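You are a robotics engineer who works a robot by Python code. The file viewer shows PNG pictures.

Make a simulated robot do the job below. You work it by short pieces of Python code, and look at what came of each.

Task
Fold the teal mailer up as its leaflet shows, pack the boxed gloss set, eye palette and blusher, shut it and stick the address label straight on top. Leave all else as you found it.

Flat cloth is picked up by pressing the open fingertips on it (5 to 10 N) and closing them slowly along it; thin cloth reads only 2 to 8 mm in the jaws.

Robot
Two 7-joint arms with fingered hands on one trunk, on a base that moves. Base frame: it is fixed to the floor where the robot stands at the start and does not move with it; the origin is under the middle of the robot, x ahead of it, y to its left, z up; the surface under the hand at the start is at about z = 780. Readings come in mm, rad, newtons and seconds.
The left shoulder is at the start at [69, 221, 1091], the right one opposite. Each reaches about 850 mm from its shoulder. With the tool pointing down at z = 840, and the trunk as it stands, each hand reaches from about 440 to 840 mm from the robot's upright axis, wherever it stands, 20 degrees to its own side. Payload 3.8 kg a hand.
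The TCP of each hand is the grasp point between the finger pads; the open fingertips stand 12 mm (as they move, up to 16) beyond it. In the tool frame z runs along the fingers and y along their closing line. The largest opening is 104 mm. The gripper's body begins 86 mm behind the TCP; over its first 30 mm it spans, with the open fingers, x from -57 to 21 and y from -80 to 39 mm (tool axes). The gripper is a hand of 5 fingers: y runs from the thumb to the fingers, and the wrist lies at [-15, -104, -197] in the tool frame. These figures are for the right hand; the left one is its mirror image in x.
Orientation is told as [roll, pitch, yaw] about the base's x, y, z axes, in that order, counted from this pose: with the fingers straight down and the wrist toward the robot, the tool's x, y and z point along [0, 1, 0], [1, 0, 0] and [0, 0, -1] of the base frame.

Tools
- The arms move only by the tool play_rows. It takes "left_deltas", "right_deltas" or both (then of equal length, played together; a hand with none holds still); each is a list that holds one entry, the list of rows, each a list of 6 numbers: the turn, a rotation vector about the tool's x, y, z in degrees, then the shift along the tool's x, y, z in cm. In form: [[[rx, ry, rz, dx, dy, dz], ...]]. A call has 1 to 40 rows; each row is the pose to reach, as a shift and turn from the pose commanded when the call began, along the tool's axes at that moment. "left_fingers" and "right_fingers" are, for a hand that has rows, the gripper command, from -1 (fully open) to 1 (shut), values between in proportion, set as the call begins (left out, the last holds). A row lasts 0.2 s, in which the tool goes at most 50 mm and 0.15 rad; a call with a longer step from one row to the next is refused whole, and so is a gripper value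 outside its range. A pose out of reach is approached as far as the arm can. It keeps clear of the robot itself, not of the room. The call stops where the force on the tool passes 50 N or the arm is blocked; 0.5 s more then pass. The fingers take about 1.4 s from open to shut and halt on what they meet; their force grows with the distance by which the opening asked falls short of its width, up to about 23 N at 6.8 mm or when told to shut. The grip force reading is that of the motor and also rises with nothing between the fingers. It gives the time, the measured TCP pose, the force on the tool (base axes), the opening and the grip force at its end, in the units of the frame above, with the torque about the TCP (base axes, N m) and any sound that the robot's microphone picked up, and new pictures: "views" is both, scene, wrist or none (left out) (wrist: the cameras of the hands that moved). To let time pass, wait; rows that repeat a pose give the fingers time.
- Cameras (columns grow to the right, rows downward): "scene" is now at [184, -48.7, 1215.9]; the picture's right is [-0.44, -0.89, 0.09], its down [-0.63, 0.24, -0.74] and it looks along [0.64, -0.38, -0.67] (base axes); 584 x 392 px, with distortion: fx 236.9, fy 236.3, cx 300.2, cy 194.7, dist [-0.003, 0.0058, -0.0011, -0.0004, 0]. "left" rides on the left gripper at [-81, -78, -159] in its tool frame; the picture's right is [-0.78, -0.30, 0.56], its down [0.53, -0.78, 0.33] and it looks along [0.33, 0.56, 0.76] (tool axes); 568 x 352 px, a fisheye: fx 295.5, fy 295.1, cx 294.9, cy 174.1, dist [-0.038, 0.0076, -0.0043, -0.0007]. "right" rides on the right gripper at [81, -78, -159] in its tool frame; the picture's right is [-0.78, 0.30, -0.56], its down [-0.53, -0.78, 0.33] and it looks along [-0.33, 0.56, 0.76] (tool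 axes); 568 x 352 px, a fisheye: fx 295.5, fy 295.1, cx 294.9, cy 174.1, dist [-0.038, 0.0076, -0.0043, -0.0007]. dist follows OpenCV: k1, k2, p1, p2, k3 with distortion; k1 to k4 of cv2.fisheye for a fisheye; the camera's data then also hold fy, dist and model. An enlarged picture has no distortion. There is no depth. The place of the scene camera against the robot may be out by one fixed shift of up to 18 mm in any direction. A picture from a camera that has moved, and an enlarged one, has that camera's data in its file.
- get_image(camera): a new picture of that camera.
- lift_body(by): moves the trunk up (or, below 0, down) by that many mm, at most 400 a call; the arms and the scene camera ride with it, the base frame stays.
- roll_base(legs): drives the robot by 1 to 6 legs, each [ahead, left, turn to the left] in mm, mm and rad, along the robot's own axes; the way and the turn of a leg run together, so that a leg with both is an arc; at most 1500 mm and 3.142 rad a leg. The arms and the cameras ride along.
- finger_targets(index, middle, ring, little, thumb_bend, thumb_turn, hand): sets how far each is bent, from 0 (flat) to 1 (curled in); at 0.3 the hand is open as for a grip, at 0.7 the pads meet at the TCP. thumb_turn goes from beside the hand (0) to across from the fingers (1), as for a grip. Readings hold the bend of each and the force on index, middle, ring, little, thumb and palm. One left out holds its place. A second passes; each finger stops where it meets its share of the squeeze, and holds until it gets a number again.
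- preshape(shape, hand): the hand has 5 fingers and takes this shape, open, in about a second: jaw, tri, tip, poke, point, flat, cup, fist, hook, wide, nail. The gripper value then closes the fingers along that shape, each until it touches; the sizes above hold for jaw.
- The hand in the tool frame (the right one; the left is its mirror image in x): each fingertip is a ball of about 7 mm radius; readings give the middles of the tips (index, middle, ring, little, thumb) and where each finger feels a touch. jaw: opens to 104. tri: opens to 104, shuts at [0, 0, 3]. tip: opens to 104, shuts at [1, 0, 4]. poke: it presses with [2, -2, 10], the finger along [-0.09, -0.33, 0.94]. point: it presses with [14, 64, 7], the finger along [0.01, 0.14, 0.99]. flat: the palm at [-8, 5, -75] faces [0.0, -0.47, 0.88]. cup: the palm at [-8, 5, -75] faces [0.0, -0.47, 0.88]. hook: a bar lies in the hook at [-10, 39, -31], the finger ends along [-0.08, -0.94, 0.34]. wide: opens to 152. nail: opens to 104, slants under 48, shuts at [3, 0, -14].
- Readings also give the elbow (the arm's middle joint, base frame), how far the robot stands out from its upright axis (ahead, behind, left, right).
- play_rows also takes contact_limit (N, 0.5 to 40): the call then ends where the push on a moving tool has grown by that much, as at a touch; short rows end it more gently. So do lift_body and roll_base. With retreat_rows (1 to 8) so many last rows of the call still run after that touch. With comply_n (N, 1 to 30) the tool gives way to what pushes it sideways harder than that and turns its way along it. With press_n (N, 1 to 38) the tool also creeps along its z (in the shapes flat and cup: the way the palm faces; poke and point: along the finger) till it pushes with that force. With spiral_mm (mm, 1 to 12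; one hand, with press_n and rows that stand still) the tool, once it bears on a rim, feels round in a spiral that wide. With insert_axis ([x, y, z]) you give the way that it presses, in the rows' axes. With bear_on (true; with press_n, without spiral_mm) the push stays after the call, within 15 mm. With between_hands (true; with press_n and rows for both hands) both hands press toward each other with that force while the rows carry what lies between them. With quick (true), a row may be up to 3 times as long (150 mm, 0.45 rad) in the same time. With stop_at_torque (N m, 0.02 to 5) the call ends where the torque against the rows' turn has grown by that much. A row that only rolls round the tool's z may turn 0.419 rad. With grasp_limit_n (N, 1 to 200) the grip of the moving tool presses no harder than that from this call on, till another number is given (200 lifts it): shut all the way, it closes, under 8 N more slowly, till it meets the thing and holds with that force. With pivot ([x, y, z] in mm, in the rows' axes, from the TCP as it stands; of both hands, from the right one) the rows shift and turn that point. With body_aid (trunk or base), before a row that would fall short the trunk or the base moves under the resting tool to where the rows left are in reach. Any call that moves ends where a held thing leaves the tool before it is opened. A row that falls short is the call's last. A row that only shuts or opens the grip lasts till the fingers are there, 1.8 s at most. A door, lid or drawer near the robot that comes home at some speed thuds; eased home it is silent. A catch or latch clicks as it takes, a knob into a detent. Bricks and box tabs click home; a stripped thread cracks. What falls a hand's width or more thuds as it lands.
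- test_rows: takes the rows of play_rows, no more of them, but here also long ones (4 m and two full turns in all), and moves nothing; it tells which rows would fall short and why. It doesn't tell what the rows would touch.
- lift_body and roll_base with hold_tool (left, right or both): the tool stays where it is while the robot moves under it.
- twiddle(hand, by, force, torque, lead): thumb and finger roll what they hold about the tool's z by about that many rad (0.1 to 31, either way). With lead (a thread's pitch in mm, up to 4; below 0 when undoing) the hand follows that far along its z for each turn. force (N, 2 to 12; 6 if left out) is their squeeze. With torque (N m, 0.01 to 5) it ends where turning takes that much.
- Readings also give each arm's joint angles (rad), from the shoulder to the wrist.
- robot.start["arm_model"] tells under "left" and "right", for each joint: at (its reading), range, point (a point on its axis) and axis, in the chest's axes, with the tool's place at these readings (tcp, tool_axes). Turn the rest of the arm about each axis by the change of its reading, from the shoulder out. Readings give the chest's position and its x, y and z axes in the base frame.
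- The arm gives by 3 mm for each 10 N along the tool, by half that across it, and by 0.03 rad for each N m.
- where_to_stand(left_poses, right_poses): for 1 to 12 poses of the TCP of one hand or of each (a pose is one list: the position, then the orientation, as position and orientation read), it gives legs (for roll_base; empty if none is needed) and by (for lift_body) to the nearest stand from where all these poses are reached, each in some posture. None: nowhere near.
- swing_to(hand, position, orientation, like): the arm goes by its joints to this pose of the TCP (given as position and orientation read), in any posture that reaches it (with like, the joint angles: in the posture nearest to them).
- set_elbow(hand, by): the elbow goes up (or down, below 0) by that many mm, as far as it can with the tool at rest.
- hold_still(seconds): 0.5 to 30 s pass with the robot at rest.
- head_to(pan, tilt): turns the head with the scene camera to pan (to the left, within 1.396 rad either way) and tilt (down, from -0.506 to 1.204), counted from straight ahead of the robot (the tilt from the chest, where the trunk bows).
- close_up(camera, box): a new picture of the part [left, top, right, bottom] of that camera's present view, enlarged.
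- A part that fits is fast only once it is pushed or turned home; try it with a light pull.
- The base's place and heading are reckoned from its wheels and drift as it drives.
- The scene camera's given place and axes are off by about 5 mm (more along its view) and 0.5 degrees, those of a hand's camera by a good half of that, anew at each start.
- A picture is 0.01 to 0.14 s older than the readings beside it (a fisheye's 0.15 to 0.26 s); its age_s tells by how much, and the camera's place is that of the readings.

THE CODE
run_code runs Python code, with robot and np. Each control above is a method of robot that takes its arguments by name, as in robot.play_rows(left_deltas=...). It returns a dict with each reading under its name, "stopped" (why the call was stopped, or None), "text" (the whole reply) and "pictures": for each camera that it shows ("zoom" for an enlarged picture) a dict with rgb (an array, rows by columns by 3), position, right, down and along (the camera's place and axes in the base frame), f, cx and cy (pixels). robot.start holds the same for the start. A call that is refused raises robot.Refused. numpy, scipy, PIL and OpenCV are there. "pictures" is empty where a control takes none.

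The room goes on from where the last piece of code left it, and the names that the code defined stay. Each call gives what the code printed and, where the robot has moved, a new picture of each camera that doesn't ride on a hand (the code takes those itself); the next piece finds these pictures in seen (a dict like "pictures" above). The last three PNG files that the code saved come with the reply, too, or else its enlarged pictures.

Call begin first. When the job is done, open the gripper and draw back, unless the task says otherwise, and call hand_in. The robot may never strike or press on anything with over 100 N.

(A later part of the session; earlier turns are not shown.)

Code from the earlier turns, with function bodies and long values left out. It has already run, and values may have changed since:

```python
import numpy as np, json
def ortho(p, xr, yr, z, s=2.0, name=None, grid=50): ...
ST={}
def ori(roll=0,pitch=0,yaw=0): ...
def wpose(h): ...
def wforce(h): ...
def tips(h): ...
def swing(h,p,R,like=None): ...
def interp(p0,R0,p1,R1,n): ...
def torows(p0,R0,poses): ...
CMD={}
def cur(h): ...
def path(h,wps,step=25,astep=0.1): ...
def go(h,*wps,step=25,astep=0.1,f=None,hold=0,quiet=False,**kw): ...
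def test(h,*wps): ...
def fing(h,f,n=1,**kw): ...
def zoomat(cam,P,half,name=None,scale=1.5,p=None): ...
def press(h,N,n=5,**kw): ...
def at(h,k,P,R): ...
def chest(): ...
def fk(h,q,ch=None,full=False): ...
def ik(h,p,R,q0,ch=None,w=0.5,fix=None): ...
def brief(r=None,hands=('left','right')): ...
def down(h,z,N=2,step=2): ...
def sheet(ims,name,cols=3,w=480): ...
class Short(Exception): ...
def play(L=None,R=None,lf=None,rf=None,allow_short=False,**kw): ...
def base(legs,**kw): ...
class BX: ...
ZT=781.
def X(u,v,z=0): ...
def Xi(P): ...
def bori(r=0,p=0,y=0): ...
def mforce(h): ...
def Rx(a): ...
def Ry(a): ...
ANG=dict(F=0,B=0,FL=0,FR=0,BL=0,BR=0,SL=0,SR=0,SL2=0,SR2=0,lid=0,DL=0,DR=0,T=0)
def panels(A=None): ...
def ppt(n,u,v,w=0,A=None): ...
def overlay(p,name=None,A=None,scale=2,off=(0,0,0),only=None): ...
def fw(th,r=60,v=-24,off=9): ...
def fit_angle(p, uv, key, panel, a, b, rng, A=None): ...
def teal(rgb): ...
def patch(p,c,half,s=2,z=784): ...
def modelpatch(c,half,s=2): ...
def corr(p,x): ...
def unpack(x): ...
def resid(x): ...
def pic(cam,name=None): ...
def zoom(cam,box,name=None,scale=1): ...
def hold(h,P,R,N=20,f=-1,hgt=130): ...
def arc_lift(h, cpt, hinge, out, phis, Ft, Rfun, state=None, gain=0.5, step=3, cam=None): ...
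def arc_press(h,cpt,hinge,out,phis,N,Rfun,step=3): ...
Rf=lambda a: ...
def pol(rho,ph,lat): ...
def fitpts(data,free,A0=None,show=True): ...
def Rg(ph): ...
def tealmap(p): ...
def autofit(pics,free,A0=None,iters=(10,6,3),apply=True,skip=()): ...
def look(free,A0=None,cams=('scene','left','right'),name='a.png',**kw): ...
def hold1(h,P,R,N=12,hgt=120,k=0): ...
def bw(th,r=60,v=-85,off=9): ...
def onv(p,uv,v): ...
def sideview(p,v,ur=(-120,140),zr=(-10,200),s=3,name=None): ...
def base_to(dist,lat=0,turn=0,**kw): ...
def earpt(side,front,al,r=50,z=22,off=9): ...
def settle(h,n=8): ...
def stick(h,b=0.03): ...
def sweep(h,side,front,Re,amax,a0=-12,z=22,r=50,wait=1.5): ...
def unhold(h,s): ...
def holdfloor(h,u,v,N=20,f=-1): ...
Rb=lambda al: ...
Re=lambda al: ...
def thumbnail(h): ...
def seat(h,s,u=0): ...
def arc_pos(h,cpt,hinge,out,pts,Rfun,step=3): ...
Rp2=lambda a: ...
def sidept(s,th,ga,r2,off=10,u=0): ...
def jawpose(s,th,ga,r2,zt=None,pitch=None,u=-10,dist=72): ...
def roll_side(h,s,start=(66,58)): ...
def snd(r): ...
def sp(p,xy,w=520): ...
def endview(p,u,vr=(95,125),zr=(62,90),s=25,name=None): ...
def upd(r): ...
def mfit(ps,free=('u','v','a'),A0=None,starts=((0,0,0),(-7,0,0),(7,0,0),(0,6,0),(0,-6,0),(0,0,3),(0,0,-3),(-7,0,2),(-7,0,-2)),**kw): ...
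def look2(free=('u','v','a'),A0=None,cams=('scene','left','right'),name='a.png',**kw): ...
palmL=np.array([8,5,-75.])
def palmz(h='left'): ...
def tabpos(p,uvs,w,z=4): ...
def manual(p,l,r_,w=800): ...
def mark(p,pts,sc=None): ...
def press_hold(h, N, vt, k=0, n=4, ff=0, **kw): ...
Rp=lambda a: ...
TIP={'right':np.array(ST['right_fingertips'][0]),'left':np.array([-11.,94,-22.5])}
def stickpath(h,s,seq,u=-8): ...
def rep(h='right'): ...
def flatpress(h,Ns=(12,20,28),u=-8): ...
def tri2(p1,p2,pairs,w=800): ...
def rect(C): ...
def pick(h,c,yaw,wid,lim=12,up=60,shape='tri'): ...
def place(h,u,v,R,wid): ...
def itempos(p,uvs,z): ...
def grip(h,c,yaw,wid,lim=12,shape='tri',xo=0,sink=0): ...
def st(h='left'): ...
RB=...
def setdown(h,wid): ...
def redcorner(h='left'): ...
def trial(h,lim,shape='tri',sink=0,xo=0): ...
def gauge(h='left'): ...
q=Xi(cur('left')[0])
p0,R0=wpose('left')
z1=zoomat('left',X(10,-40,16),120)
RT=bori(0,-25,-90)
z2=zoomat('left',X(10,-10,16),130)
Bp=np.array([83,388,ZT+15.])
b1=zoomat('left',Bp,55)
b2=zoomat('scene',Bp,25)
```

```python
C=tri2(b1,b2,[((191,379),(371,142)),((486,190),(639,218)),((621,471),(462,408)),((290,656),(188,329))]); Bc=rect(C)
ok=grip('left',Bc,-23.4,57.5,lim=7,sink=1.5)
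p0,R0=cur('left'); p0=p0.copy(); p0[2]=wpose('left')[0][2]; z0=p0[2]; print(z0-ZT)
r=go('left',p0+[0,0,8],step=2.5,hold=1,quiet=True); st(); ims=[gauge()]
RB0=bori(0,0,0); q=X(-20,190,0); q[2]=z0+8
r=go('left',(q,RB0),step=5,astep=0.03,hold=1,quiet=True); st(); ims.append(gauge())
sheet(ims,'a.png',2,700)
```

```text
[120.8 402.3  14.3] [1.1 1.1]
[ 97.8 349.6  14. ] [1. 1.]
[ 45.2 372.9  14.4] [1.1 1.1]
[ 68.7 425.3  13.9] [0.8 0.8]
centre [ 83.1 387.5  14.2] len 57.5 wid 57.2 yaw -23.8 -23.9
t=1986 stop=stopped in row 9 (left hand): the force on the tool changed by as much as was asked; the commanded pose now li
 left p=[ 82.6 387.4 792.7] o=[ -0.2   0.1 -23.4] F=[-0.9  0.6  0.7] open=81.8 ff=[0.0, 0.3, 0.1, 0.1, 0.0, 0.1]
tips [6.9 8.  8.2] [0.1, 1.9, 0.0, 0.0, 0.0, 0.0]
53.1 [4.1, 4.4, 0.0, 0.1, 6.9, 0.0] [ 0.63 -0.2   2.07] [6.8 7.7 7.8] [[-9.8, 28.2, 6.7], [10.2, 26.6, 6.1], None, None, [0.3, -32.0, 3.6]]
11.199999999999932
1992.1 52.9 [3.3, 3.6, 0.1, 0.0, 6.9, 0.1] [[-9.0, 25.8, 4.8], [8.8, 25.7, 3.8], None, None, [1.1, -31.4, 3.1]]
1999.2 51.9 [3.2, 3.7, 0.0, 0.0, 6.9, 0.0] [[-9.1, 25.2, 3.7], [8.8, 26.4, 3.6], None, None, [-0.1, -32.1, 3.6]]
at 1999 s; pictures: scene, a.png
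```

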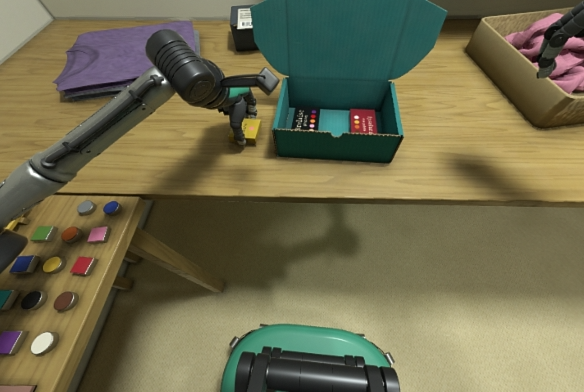

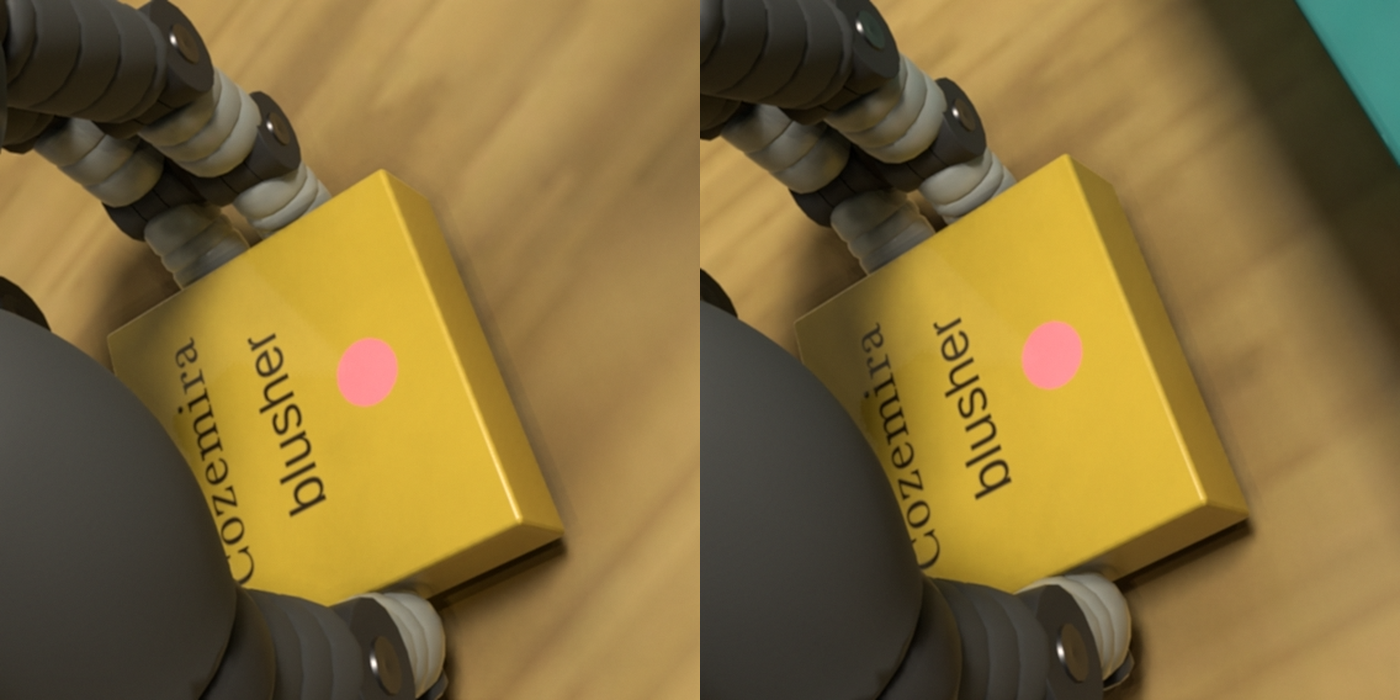

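```python
import inspect
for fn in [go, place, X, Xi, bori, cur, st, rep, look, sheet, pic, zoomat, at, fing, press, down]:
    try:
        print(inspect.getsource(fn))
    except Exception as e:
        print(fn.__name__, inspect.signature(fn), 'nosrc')
print(BX, ANG)
rep('left')
```

```text
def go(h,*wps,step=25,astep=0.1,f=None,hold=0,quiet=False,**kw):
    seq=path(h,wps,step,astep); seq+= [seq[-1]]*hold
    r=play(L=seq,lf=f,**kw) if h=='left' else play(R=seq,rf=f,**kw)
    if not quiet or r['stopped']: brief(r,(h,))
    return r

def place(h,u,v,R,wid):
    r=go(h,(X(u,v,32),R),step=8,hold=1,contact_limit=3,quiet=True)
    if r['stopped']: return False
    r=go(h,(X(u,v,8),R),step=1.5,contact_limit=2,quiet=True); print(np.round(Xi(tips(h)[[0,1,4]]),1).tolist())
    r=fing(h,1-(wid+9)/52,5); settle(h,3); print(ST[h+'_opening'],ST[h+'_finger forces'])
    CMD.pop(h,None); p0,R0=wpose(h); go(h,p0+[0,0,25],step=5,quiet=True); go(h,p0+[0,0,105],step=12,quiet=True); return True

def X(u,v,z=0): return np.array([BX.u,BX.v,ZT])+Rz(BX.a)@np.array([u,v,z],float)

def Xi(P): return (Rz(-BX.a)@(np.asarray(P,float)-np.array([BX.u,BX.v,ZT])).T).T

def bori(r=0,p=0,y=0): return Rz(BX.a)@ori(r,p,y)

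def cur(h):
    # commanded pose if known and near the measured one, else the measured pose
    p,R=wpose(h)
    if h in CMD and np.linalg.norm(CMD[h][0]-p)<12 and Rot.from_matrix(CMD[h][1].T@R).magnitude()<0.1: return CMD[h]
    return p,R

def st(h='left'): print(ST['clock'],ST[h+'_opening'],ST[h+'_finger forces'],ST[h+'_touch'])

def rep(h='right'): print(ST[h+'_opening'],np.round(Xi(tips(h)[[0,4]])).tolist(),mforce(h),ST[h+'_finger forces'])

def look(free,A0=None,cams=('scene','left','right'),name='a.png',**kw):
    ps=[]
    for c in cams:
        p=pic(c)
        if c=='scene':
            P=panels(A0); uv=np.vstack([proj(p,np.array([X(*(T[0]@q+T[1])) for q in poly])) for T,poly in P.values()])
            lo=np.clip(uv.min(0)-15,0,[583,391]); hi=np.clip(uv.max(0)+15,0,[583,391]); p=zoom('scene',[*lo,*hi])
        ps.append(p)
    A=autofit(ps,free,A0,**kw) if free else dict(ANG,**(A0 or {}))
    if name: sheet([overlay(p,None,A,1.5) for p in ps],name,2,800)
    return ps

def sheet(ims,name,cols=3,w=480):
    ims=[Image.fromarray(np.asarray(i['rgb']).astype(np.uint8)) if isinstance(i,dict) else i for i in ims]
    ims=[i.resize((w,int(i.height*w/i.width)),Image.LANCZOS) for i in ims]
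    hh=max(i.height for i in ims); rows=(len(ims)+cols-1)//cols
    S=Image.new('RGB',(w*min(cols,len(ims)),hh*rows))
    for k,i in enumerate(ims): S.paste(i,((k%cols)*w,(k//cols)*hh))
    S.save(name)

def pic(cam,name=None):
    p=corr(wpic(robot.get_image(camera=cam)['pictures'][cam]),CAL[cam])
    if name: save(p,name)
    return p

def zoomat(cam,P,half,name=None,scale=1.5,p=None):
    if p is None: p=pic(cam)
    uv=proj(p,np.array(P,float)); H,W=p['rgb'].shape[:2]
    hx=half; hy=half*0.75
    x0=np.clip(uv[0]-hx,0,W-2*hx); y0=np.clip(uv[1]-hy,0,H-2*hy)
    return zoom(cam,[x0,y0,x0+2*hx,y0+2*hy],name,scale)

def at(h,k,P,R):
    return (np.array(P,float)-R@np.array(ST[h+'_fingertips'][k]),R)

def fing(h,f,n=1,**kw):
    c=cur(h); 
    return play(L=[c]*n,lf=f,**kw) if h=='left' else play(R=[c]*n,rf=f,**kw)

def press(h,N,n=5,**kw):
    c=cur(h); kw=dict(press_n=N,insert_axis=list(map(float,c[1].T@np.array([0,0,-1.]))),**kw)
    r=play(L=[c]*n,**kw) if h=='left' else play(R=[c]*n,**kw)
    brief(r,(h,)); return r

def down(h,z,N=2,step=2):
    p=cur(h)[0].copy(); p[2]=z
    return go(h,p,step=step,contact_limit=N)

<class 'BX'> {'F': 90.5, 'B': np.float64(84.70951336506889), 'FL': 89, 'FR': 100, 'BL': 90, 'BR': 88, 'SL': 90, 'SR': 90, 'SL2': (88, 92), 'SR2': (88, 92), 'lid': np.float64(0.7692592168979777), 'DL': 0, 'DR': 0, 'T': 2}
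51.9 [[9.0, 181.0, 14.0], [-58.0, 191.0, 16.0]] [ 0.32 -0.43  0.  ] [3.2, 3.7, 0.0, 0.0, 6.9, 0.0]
at 1999 s; pictures: none, as the robot has not moved
```

```python
print(np.round(Xi(wpose('left')[0]),1))
r=go('left',(X(-20,190,101),RB0),step=5,quiet=True); rep('left')
r=go('left',(X(5,-1.5,100),RB0),step=5.4,quiet=True); rep('left')
print(np.round(Xi(wpose('left')[0]),1))
ps=[zoomat('scene',X(0,0,50),90),pic('left'),pic('right')]
sheet(ps,'a.png',2,800)
```

```text
[-21.5 190.1  18.7]
51.9 [[11.0, 181.0, 96.0], [-57.0, 191.0, 98.0]] [-0.07 -0.95 -0.5 ] [3.3, 3.6, 0.0, 0.0, 6.9, 0.1]
51.9 [[35.0, -11.0, 95.0], [-32.0, -1.0, 97.0]] [ 0.32 -0.02 -0.8 ] [3.2, 3.7, 0.1, 0.0, 7.0, 0.0]
[ 4.4 -1.4 99.3]
at 2011 s; pictures: scene, a.png
```

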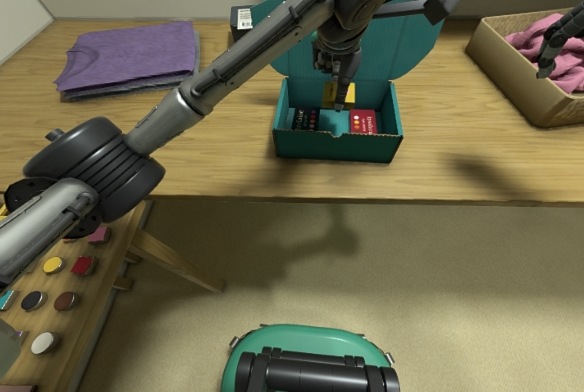

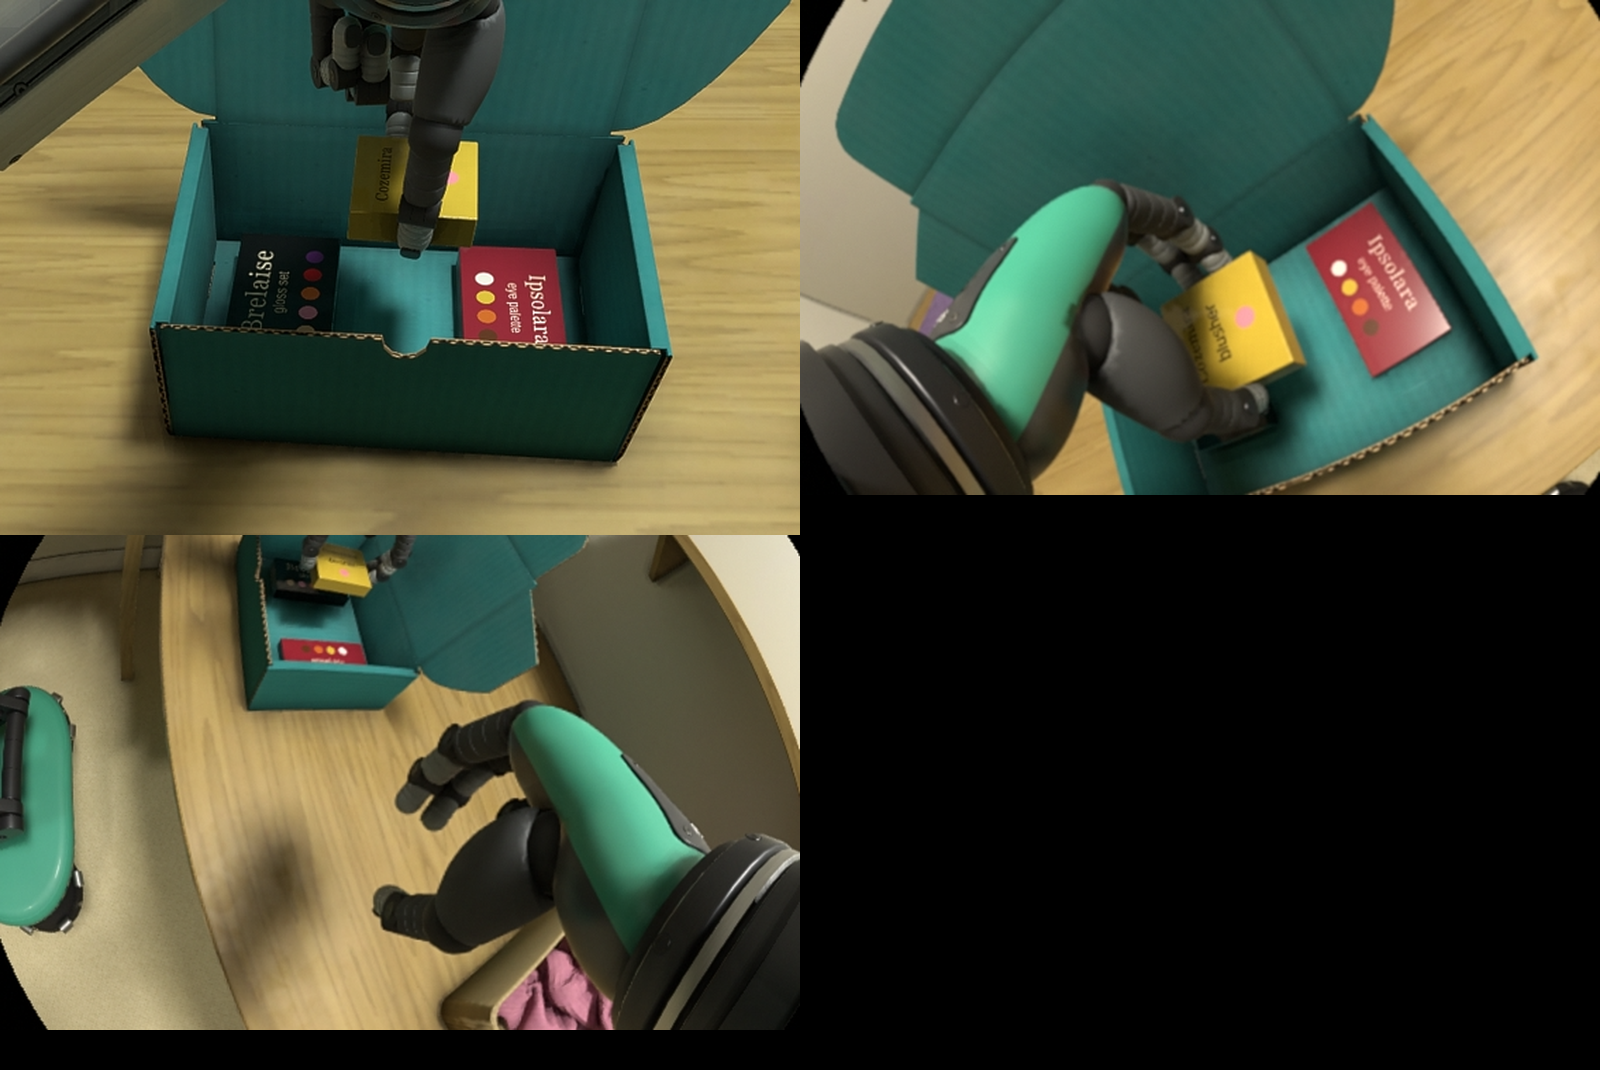

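```python
r=go('left',(X(5,-1.5,38),RB0),step=4.5,hold=1,contact_limit=3,quiet=True); rep('left')
print(np.round(Xi(wpose('left')[0]),1))
ps=[zoomat('scene',X(0,0,40),70),zoomat('left',X(5,0,15),130)]
sheet(ps,'a.png',2,800)
```

```text
51.9 [[35.0, -11.0, 32.0], [-32.0, -1.0, 34.0]] [ 0.46 -0.19 -0.1 ] [3.2, 3.6, 0.0, 0.0, 6.9, 0.0]
[ 4.4 -1.5 36.3]
at 2014 s; pictures: scene, a.png
```

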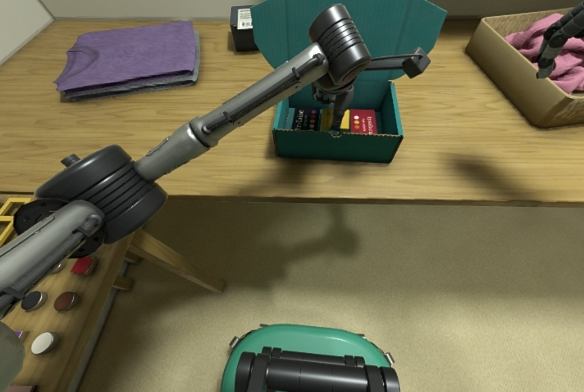

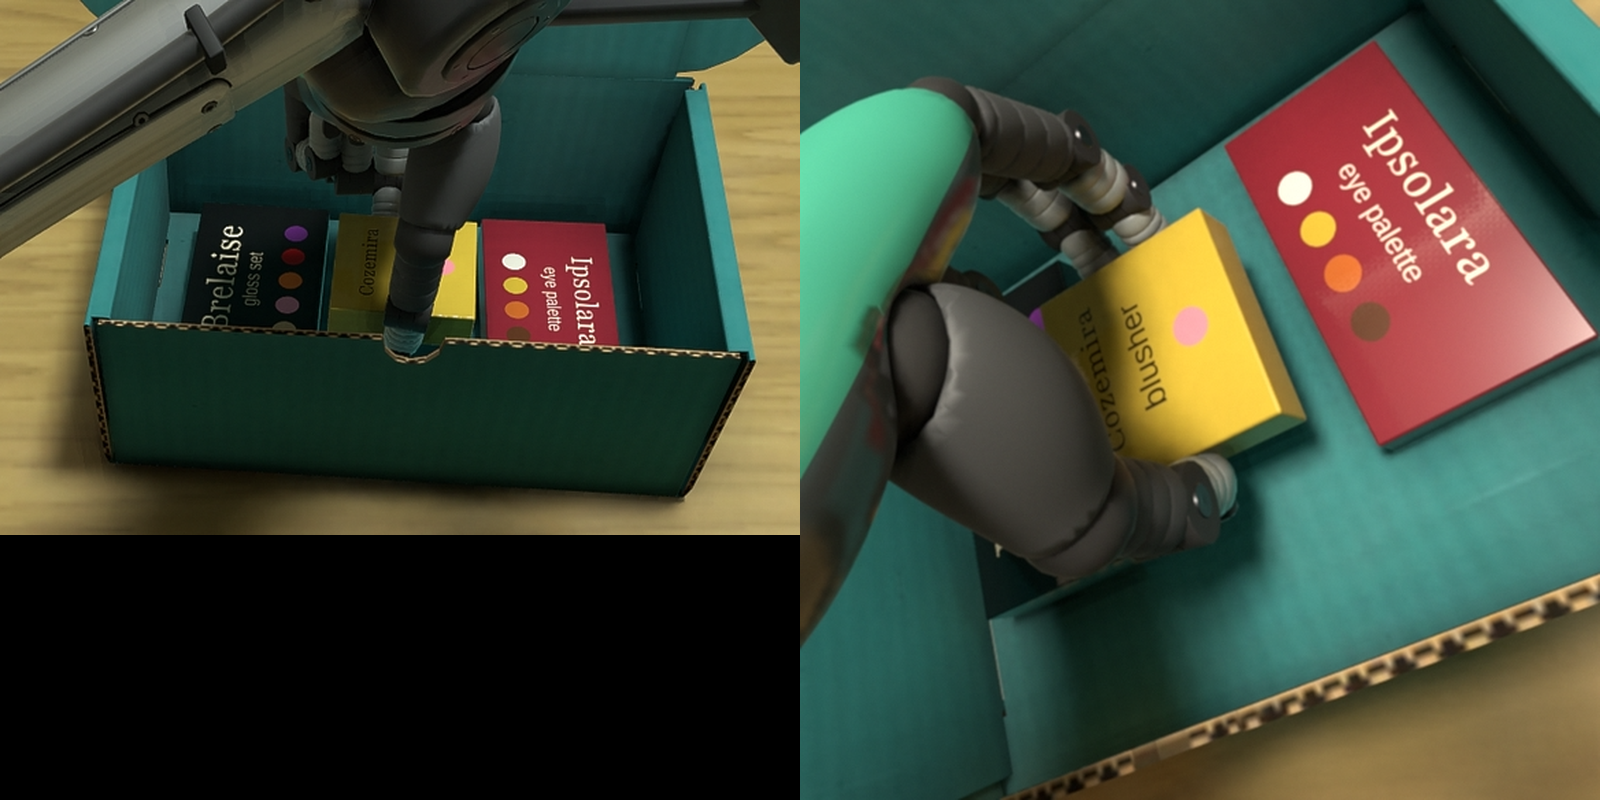

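```python
r=go('left',(X(5,-1.5,8),RB0),step=1.5,contact_limit=2); print(np.round(Xi(wpose('left')[0]),1)); rep('left')
ps=[zoomat('scene',X(0,0,40),70),zoomat('left',X(5,0,15),130)]
sheet(ps,'a.png',2,800)
```

```text
t=2018 stop=stopped in row 17 (left hand): the force on the tool changed by as much as was asked; the commanded pose now l
 left p=[-50.9 118.7 794.9] o=[ 0.1  0.  -5.3] F=[ 0.4  0.1 -0.6] open=51.9 ff=[3.4, 3.6, 0.1, 0.1, 7.0, 0.0]
[ 5.1 -1.6 13.9]
51.9 [[36.0, -11.0, 9.0], [-32.0, -1.0, 11.0]] [ 0.39  0.1  -0.6 ] [3.4, 3.6, 0.1, 0.1, 7.0, 0.0]
at 2018 s; pictures: scene, a.png
```

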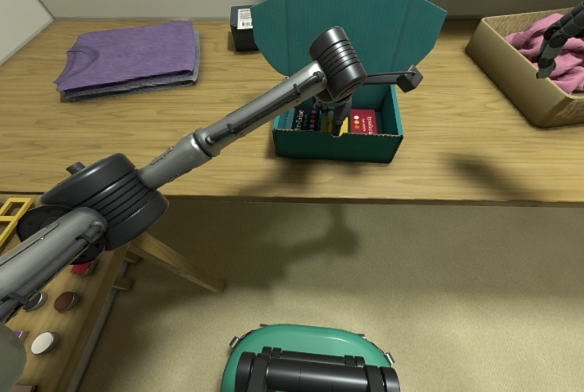

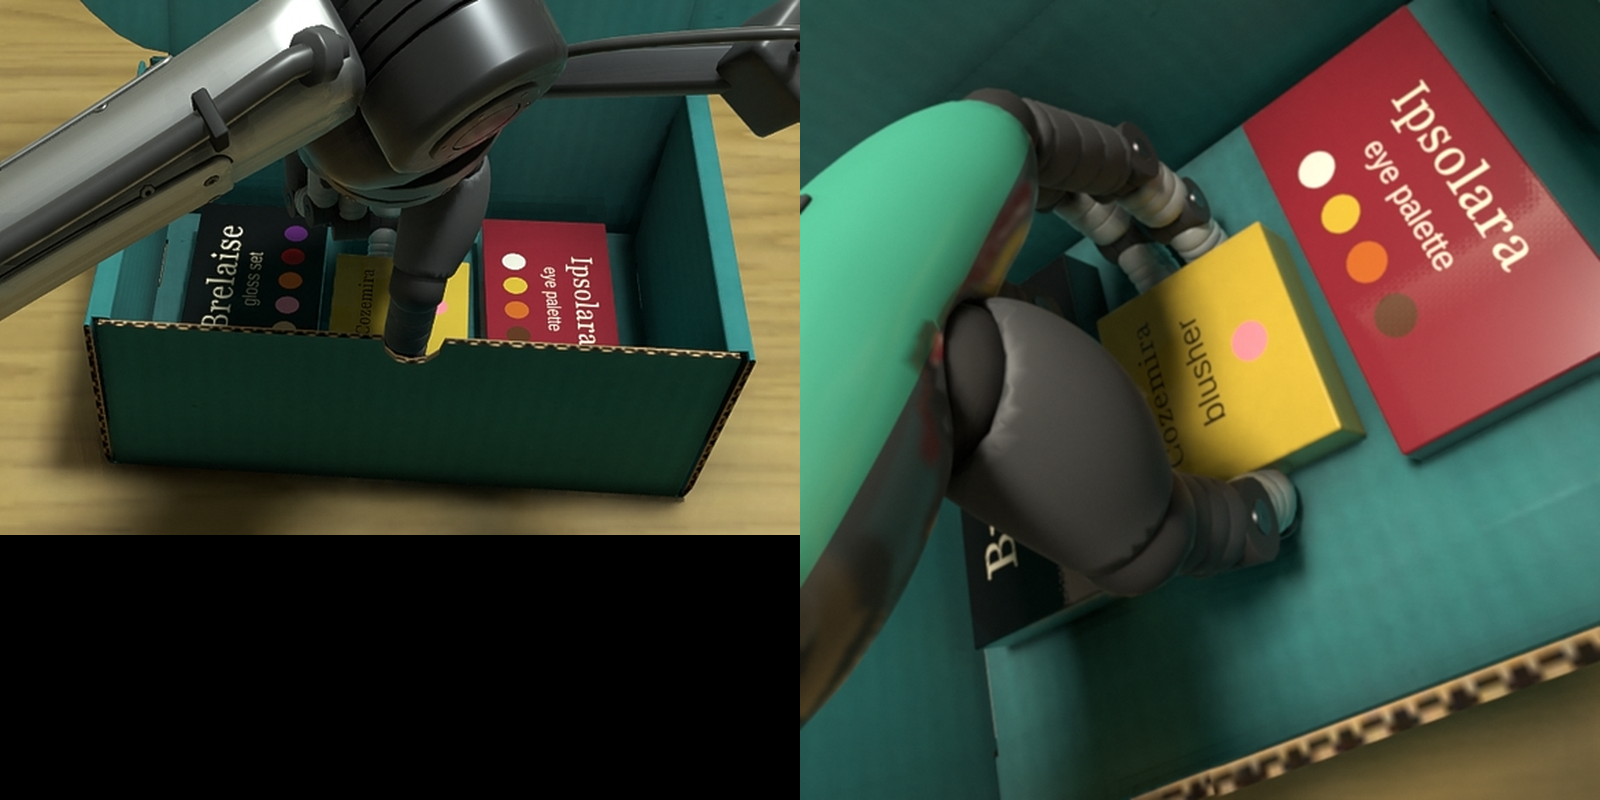

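```python
h='left'
r=fing(h,1-(57.5+9)/52,5); settle(h,3); print(ST[h+'_opening'],ST[h+'_finger forces'])
CMD.pop(h,None); p0,R0=wpose(h); go(h,p0+[0,0,25],step=5,quiet=True); go(h,p0+[-15,0,125],step=12,quiet=True)
go(h,(X(-90,260,200),bori(0,0,-50)),step=25)
ps=look(['box','B','lid','T','DL','DR'],iters=(6,3,2))
print(BX.u,BX.v,np.degrees(BX.a),ANG)
```

```text
66.1 [0.0, 0.5, 0.0, 0.1, 0.0, 0.0]
t=2028 stop=
 left p=[-125.7  387.6  982. ] o=[  0.2  -0.1 -55. ] F=[ 0.2 -0.4 -0.4] open=66.2 ff=[0.0, 0.0, 0.1, 0.0, 0.1, 0.1]
Traceback (most recent call last):
  File "code181", line 6, in <module>
    ps=look(['box','B','lid','T','DL','DR'],iters=(6,3,2))
  File "code55", line 65, in look
    A=autofit(ps,free,A0,**kw) if free else dict(ANG,**(A0 or {}))
      ~~~~~~~^^^^^^^^^^^^^^^^^
  File "code55", line 49, in autofit
    s=least_squares(res,x,loss='cauchy',f_scale=max(0.8,W/5)); x=s.x
ValueError: Initial guess is outside of provided bounds
at 2028 s; pictures: scene, 2076_zoom.png
```

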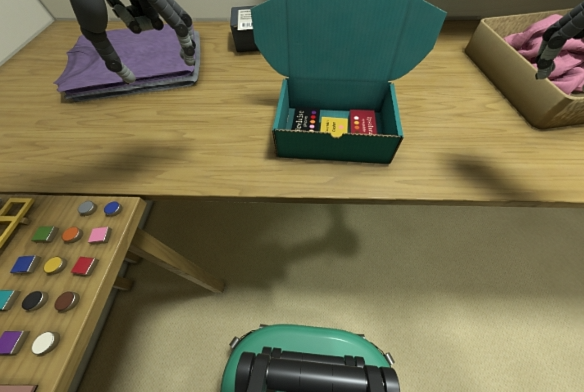

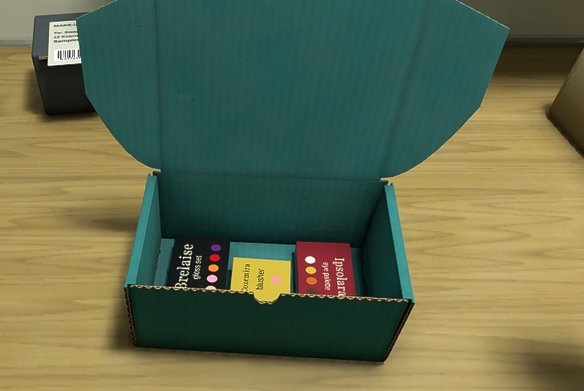

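```python
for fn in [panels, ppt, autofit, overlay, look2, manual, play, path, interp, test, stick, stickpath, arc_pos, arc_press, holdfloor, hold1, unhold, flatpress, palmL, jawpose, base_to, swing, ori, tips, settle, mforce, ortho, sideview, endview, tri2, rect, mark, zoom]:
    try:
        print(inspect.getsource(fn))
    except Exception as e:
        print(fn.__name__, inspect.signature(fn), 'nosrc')
print(BX.u,BX.v,np.degrees(BX.a),ANG)
```

```text
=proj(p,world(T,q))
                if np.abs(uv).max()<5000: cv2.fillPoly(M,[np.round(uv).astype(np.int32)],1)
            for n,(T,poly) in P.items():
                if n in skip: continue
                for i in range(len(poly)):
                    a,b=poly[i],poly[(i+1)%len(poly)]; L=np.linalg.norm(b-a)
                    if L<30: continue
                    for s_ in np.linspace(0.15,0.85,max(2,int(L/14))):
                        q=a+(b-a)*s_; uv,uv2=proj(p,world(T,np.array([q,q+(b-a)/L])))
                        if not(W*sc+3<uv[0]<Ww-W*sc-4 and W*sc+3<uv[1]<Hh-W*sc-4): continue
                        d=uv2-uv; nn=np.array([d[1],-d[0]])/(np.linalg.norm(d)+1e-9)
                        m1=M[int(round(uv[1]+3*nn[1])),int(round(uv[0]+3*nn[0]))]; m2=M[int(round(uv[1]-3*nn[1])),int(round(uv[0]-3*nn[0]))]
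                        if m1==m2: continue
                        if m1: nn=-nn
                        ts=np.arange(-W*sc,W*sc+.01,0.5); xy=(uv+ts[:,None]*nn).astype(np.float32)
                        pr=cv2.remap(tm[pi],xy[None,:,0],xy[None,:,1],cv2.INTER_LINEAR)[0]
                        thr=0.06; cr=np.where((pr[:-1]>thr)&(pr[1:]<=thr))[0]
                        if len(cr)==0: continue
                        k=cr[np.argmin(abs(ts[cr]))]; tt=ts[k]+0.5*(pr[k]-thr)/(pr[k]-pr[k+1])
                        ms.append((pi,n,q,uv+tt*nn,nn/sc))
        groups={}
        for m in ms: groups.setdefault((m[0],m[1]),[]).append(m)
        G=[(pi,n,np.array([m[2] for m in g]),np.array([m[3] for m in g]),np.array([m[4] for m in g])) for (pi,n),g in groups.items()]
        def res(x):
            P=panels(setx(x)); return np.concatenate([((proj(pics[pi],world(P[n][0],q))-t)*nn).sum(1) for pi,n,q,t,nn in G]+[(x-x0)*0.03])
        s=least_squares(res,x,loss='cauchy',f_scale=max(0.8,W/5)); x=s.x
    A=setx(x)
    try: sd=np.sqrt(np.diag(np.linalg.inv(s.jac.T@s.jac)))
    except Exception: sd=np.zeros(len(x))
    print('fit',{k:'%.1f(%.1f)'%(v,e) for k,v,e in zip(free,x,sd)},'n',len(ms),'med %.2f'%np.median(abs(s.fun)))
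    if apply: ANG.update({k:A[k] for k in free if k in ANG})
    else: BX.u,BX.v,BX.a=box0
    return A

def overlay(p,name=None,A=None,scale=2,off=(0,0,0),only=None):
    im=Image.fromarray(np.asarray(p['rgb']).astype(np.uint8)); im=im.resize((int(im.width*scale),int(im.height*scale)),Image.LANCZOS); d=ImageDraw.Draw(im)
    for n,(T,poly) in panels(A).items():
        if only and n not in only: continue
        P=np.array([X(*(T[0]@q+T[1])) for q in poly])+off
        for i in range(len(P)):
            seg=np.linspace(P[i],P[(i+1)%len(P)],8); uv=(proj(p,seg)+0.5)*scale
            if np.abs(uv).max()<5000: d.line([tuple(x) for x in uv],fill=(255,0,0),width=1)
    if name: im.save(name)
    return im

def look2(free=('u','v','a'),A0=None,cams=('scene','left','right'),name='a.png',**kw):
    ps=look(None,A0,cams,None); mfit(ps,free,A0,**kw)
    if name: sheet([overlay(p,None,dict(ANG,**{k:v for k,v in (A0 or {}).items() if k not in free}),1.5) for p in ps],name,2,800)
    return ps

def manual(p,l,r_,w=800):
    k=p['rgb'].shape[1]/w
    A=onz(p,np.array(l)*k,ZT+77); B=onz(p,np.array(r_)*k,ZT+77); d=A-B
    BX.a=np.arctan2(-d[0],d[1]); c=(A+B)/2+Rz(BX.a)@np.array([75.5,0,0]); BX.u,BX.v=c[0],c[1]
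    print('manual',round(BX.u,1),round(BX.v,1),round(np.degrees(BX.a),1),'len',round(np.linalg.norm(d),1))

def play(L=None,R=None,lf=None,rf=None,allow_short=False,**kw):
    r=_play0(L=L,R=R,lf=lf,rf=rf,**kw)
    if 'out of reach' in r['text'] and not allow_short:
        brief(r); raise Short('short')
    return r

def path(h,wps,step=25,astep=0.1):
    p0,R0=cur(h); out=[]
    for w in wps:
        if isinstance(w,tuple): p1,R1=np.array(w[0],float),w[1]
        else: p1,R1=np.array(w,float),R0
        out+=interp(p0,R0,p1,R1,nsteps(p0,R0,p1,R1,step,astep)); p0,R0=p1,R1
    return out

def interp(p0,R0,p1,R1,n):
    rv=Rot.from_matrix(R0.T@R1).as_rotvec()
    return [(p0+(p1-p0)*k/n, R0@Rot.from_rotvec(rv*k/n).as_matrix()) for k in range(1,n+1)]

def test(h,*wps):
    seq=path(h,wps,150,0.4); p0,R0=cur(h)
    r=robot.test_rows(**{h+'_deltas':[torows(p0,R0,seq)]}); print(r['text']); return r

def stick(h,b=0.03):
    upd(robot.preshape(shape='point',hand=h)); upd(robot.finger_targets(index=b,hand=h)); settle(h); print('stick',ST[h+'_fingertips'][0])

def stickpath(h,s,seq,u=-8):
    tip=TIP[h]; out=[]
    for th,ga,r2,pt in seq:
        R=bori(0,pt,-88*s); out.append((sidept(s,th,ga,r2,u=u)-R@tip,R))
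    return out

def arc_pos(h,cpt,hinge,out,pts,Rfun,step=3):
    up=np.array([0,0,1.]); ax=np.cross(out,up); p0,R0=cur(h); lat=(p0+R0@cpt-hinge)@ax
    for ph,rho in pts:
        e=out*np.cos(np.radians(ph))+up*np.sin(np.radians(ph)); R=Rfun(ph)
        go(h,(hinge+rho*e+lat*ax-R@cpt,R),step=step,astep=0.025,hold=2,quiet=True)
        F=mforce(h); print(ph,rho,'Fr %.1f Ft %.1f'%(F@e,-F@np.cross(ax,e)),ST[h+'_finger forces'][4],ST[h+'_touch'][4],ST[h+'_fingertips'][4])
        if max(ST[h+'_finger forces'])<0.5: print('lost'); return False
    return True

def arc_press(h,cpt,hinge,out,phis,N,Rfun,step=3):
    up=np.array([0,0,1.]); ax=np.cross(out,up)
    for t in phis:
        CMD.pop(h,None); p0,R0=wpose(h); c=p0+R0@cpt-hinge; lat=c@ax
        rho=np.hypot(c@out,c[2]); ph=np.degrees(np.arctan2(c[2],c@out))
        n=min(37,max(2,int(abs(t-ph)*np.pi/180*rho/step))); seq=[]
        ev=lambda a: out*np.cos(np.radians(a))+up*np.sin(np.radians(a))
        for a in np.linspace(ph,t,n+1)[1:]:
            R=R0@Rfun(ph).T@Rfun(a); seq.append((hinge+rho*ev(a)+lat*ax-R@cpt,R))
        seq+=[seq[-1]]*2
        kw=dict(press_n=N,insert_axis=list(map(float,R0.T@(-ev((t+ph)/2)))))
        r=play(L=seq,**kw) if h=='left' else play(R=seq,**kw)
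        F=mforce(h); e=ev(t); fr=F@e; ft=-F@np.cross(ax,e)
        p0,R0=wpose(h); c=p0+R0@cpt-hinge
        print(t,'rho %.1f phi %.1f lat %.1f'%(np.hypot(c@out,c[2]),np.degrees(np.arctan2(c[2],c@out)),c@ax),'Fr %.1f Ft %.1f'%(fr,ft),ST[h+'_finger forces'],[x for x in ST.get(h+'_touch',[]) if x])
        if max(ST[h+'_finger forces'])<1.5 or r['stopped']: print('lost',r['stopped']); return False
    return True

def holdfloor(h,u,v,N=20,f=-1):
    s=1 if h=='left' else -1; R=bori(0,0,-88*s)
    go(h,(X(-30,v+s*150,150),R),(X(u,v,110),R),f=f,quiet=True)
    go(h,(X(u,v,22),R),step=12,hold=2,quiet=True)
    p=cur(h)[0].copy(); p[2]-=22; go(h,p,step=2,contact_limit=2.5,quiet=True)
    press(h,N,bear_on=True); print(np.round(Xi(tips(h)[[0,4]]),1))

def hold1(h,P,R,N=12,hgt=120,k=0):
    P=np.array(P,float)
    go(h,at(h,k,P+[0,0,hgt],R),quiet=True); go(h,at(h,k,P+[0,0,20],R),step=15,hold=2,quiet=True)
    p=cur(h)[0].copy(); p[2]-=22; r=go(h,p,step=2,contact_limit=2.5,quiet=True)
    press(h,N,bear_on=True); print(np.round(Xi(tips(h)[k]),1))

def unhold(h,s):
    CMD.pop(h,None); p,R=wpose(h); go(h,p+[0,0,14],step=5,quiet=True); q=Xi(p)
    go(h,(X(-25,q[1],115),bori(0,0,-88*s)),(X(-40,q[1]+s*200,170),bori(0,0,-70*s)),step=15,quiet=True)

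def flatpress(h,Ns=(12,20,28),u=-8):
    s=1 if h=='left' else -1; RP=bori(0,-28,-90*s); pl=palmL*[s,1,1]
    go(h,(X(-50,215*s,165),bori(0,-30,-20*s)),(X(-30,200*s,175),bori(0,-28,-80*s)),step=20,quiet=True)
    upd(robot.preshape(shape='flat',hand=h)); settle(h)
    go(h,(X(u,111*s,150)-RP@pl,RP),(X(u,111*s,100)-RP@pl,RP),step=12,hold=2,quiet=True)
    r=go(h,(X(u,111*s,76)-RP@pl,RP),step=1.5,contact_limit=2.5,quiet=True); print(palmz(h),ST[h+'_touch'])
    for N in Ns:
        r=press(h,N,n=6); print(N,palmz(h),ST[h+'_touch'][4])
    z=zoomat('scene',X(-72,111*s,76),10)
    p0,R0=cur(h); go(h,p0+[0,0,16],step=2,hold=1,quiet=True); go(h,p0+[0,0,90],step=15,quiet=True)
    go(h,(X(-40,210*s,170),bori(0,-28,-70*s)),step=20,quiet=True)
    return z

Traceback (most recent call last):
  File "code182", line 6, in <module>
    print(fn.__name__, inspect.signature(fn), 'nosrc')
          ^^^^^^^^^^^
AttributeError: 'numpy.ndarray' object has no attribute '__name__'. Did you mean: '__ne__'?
at 2028 s; pictures: none, as the robot has not moved
```

```python
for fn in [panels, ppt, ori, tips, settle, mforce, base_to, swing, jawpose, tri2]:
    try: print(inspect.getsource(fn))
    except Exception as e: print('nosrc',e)
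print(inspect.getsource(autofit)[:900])
print(BX.u,BX.v,np.degrees(BX.a),ANG, palmL, TIP)
```

```text
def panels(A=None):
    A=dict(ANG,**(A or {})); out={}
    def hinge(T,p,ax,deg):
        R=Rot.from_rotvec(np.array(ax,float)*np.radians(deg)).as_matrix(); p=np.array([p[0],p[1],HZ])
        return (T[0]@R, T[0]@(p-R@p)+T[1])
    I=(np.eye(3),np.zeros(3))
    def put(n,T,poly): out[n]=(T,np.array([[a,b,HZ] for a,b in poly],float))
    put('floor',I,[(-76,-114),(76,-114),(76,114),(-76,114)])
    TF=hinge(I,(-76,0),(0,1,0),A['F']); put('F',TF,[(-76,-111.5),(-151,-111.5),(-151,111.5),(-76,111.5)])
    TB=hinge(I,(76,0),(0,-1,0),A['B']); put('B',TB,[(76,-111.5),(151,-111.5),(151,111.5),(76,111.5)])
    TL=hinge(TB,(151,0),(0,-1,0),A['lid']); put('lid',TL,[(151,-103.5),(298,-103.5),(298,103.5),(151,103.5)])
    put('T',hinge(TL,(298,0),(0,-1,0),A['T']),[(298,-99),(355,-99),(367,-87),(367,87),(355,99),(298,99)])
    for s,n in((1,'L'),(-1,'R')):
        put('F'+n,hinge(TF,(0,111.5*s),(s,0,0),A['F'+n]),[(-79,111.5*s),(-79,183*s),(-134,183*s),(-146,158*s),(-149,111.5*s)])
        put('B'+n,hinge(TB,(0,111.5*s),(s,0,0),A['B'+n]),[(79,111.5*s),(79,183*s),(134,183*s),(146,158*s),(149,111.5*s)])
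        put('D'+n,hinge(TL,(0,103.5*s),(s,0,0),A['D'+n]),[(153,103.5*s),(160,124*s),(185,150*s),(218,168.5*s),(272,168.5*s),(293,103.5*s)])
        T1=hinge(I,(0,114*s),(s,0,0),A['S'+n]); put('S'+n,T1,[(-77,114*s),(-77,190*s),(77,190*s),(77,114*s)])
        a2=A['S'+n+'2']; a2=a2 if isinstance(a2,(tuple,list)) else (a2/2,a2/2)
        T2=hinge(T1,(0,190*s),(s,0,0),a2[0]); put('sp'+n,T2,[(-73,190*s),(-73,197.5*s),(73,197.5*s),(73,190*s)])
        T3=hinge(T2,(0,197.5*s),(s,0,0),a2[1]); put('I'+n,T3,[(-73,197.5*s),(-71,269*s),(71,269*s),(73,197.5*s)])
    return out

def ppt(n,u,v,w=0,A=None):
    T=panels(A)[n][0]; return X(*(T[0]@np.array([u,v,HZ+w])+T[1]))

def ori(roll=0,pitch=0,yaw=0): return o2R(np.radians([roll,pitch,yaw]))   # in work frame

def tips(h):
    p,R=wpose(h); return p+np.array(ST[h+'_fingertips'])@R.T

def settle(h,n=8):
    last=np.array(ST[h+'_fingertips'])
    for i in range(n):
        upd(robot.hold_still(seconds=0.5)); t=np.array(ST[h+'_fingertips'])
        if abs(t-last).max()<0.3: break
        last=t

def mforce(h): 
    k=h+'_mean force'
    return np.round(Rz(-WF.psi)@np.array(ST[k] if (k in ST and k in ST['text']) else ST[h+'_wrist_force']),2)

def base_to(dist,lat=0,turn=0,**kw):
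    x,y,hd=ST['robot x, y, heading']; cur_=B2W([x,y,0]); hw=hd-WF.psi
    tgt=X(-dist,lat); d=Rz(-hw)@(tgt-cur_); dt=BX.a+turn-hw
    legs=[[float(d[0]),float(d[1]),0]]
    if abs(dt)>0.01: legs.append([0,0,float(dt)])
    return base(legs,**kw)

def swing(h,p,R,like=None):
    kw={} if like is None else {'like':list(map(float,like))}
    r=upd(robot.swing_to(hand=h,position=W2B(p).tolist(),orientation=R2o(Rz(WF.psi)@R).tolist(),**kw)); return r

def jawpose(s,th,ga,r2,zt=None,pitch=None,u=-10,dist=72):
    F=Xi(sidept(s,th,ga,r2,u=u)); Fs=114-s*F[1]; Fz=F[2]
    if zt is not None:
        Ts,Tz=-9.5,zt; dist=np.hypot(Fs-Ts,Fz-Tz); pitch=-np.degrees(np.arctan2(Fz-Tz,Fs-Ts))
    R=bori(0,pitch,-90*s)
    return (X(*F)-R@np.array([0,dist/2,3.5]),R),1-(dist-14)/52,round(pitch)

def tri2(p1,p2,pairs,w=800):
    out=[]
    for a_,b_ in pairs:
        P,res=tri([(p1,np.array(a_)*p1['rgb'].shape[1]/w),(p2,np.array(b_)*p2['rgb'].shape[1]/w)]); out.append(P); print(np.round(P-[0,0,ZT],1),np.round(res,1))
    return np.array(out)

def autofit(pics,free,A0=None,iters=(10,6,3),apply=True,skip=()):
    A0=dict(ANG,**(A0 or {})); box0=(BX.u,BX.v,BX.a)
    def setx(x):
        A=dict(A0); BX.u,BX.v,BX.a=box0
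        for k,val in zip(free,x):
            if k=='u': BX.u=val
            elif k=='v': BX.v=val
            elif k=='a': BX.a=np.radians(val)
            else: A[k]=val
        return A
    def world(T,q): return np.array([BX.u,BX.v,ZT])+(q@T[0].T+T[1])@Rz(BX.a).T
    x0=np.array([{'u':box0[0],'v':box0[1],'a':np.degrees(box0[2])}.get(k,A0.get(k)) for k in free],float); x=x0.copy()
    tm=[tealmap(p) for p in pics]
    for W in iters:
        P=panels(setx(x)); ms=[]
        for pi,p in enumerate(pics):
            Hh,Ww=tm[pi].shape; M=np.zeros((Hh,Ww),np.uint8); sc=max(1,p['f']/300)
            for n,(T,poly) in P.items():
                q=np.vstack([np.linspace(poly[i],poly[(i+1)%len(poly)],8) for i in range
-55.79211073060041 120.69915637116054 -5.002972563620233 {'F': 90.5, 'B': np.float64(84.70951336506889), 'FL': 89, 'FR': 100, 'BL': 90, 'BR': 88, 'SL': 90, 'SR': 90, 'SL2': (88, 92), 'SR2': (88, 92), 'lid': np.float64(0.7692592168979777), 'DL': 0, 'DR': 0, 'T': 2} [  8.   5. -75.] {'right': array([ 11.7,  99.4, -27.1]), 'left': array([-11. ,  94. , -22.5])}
at 2028 s; pictures: none, as the robot has not moved
```

```python
upd(robot.head_to(pan=0.1,tilt=0.55))
go('right',(X(-110,-290,260),bori(0,-25,55)),quiet=True)
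go('left',(X(-110,290,260),bori(0,-25,-55)),quiet=True)
ps=look(['u','v','a','B','lid','T','DL','DR'],iters=(6,3,2))
print(BX.u,BX.v,np.degrees(BX.a),ANG)
```

```text
fit {'u': '-52.4(1.6)', 'v': '120.0(0.4)', 'a': '-5.0(0.3)', 'B': '91.1(1.6)', 'lid': '-11.1(1.9)', 'T': '4.7(3.0)', 'DL': '0.8(2.2)', 'DR': '-2.0(2.0)'} n 283 med 0.71
-52.40637227447657 119.97781976372521 -5.0355352346171 {'F': 90.5, 'B': np.float64(91.09572933154368), 'FL': 89, 'FR': 100, 'BL': 90, 'BR': 88, 'SL': 90, 'SR': 90, 'SL2': (88, 92), 'SR2': (88, 92), 'lid': np.float64(-11.124998709438179), 'DL': np.float64(0.833793697426652), 'DR': np.float64(-2.0368082276646193), 'T': np.float64(4.681464146345121)}
at 2032 s; pictures: scene, a.png
```

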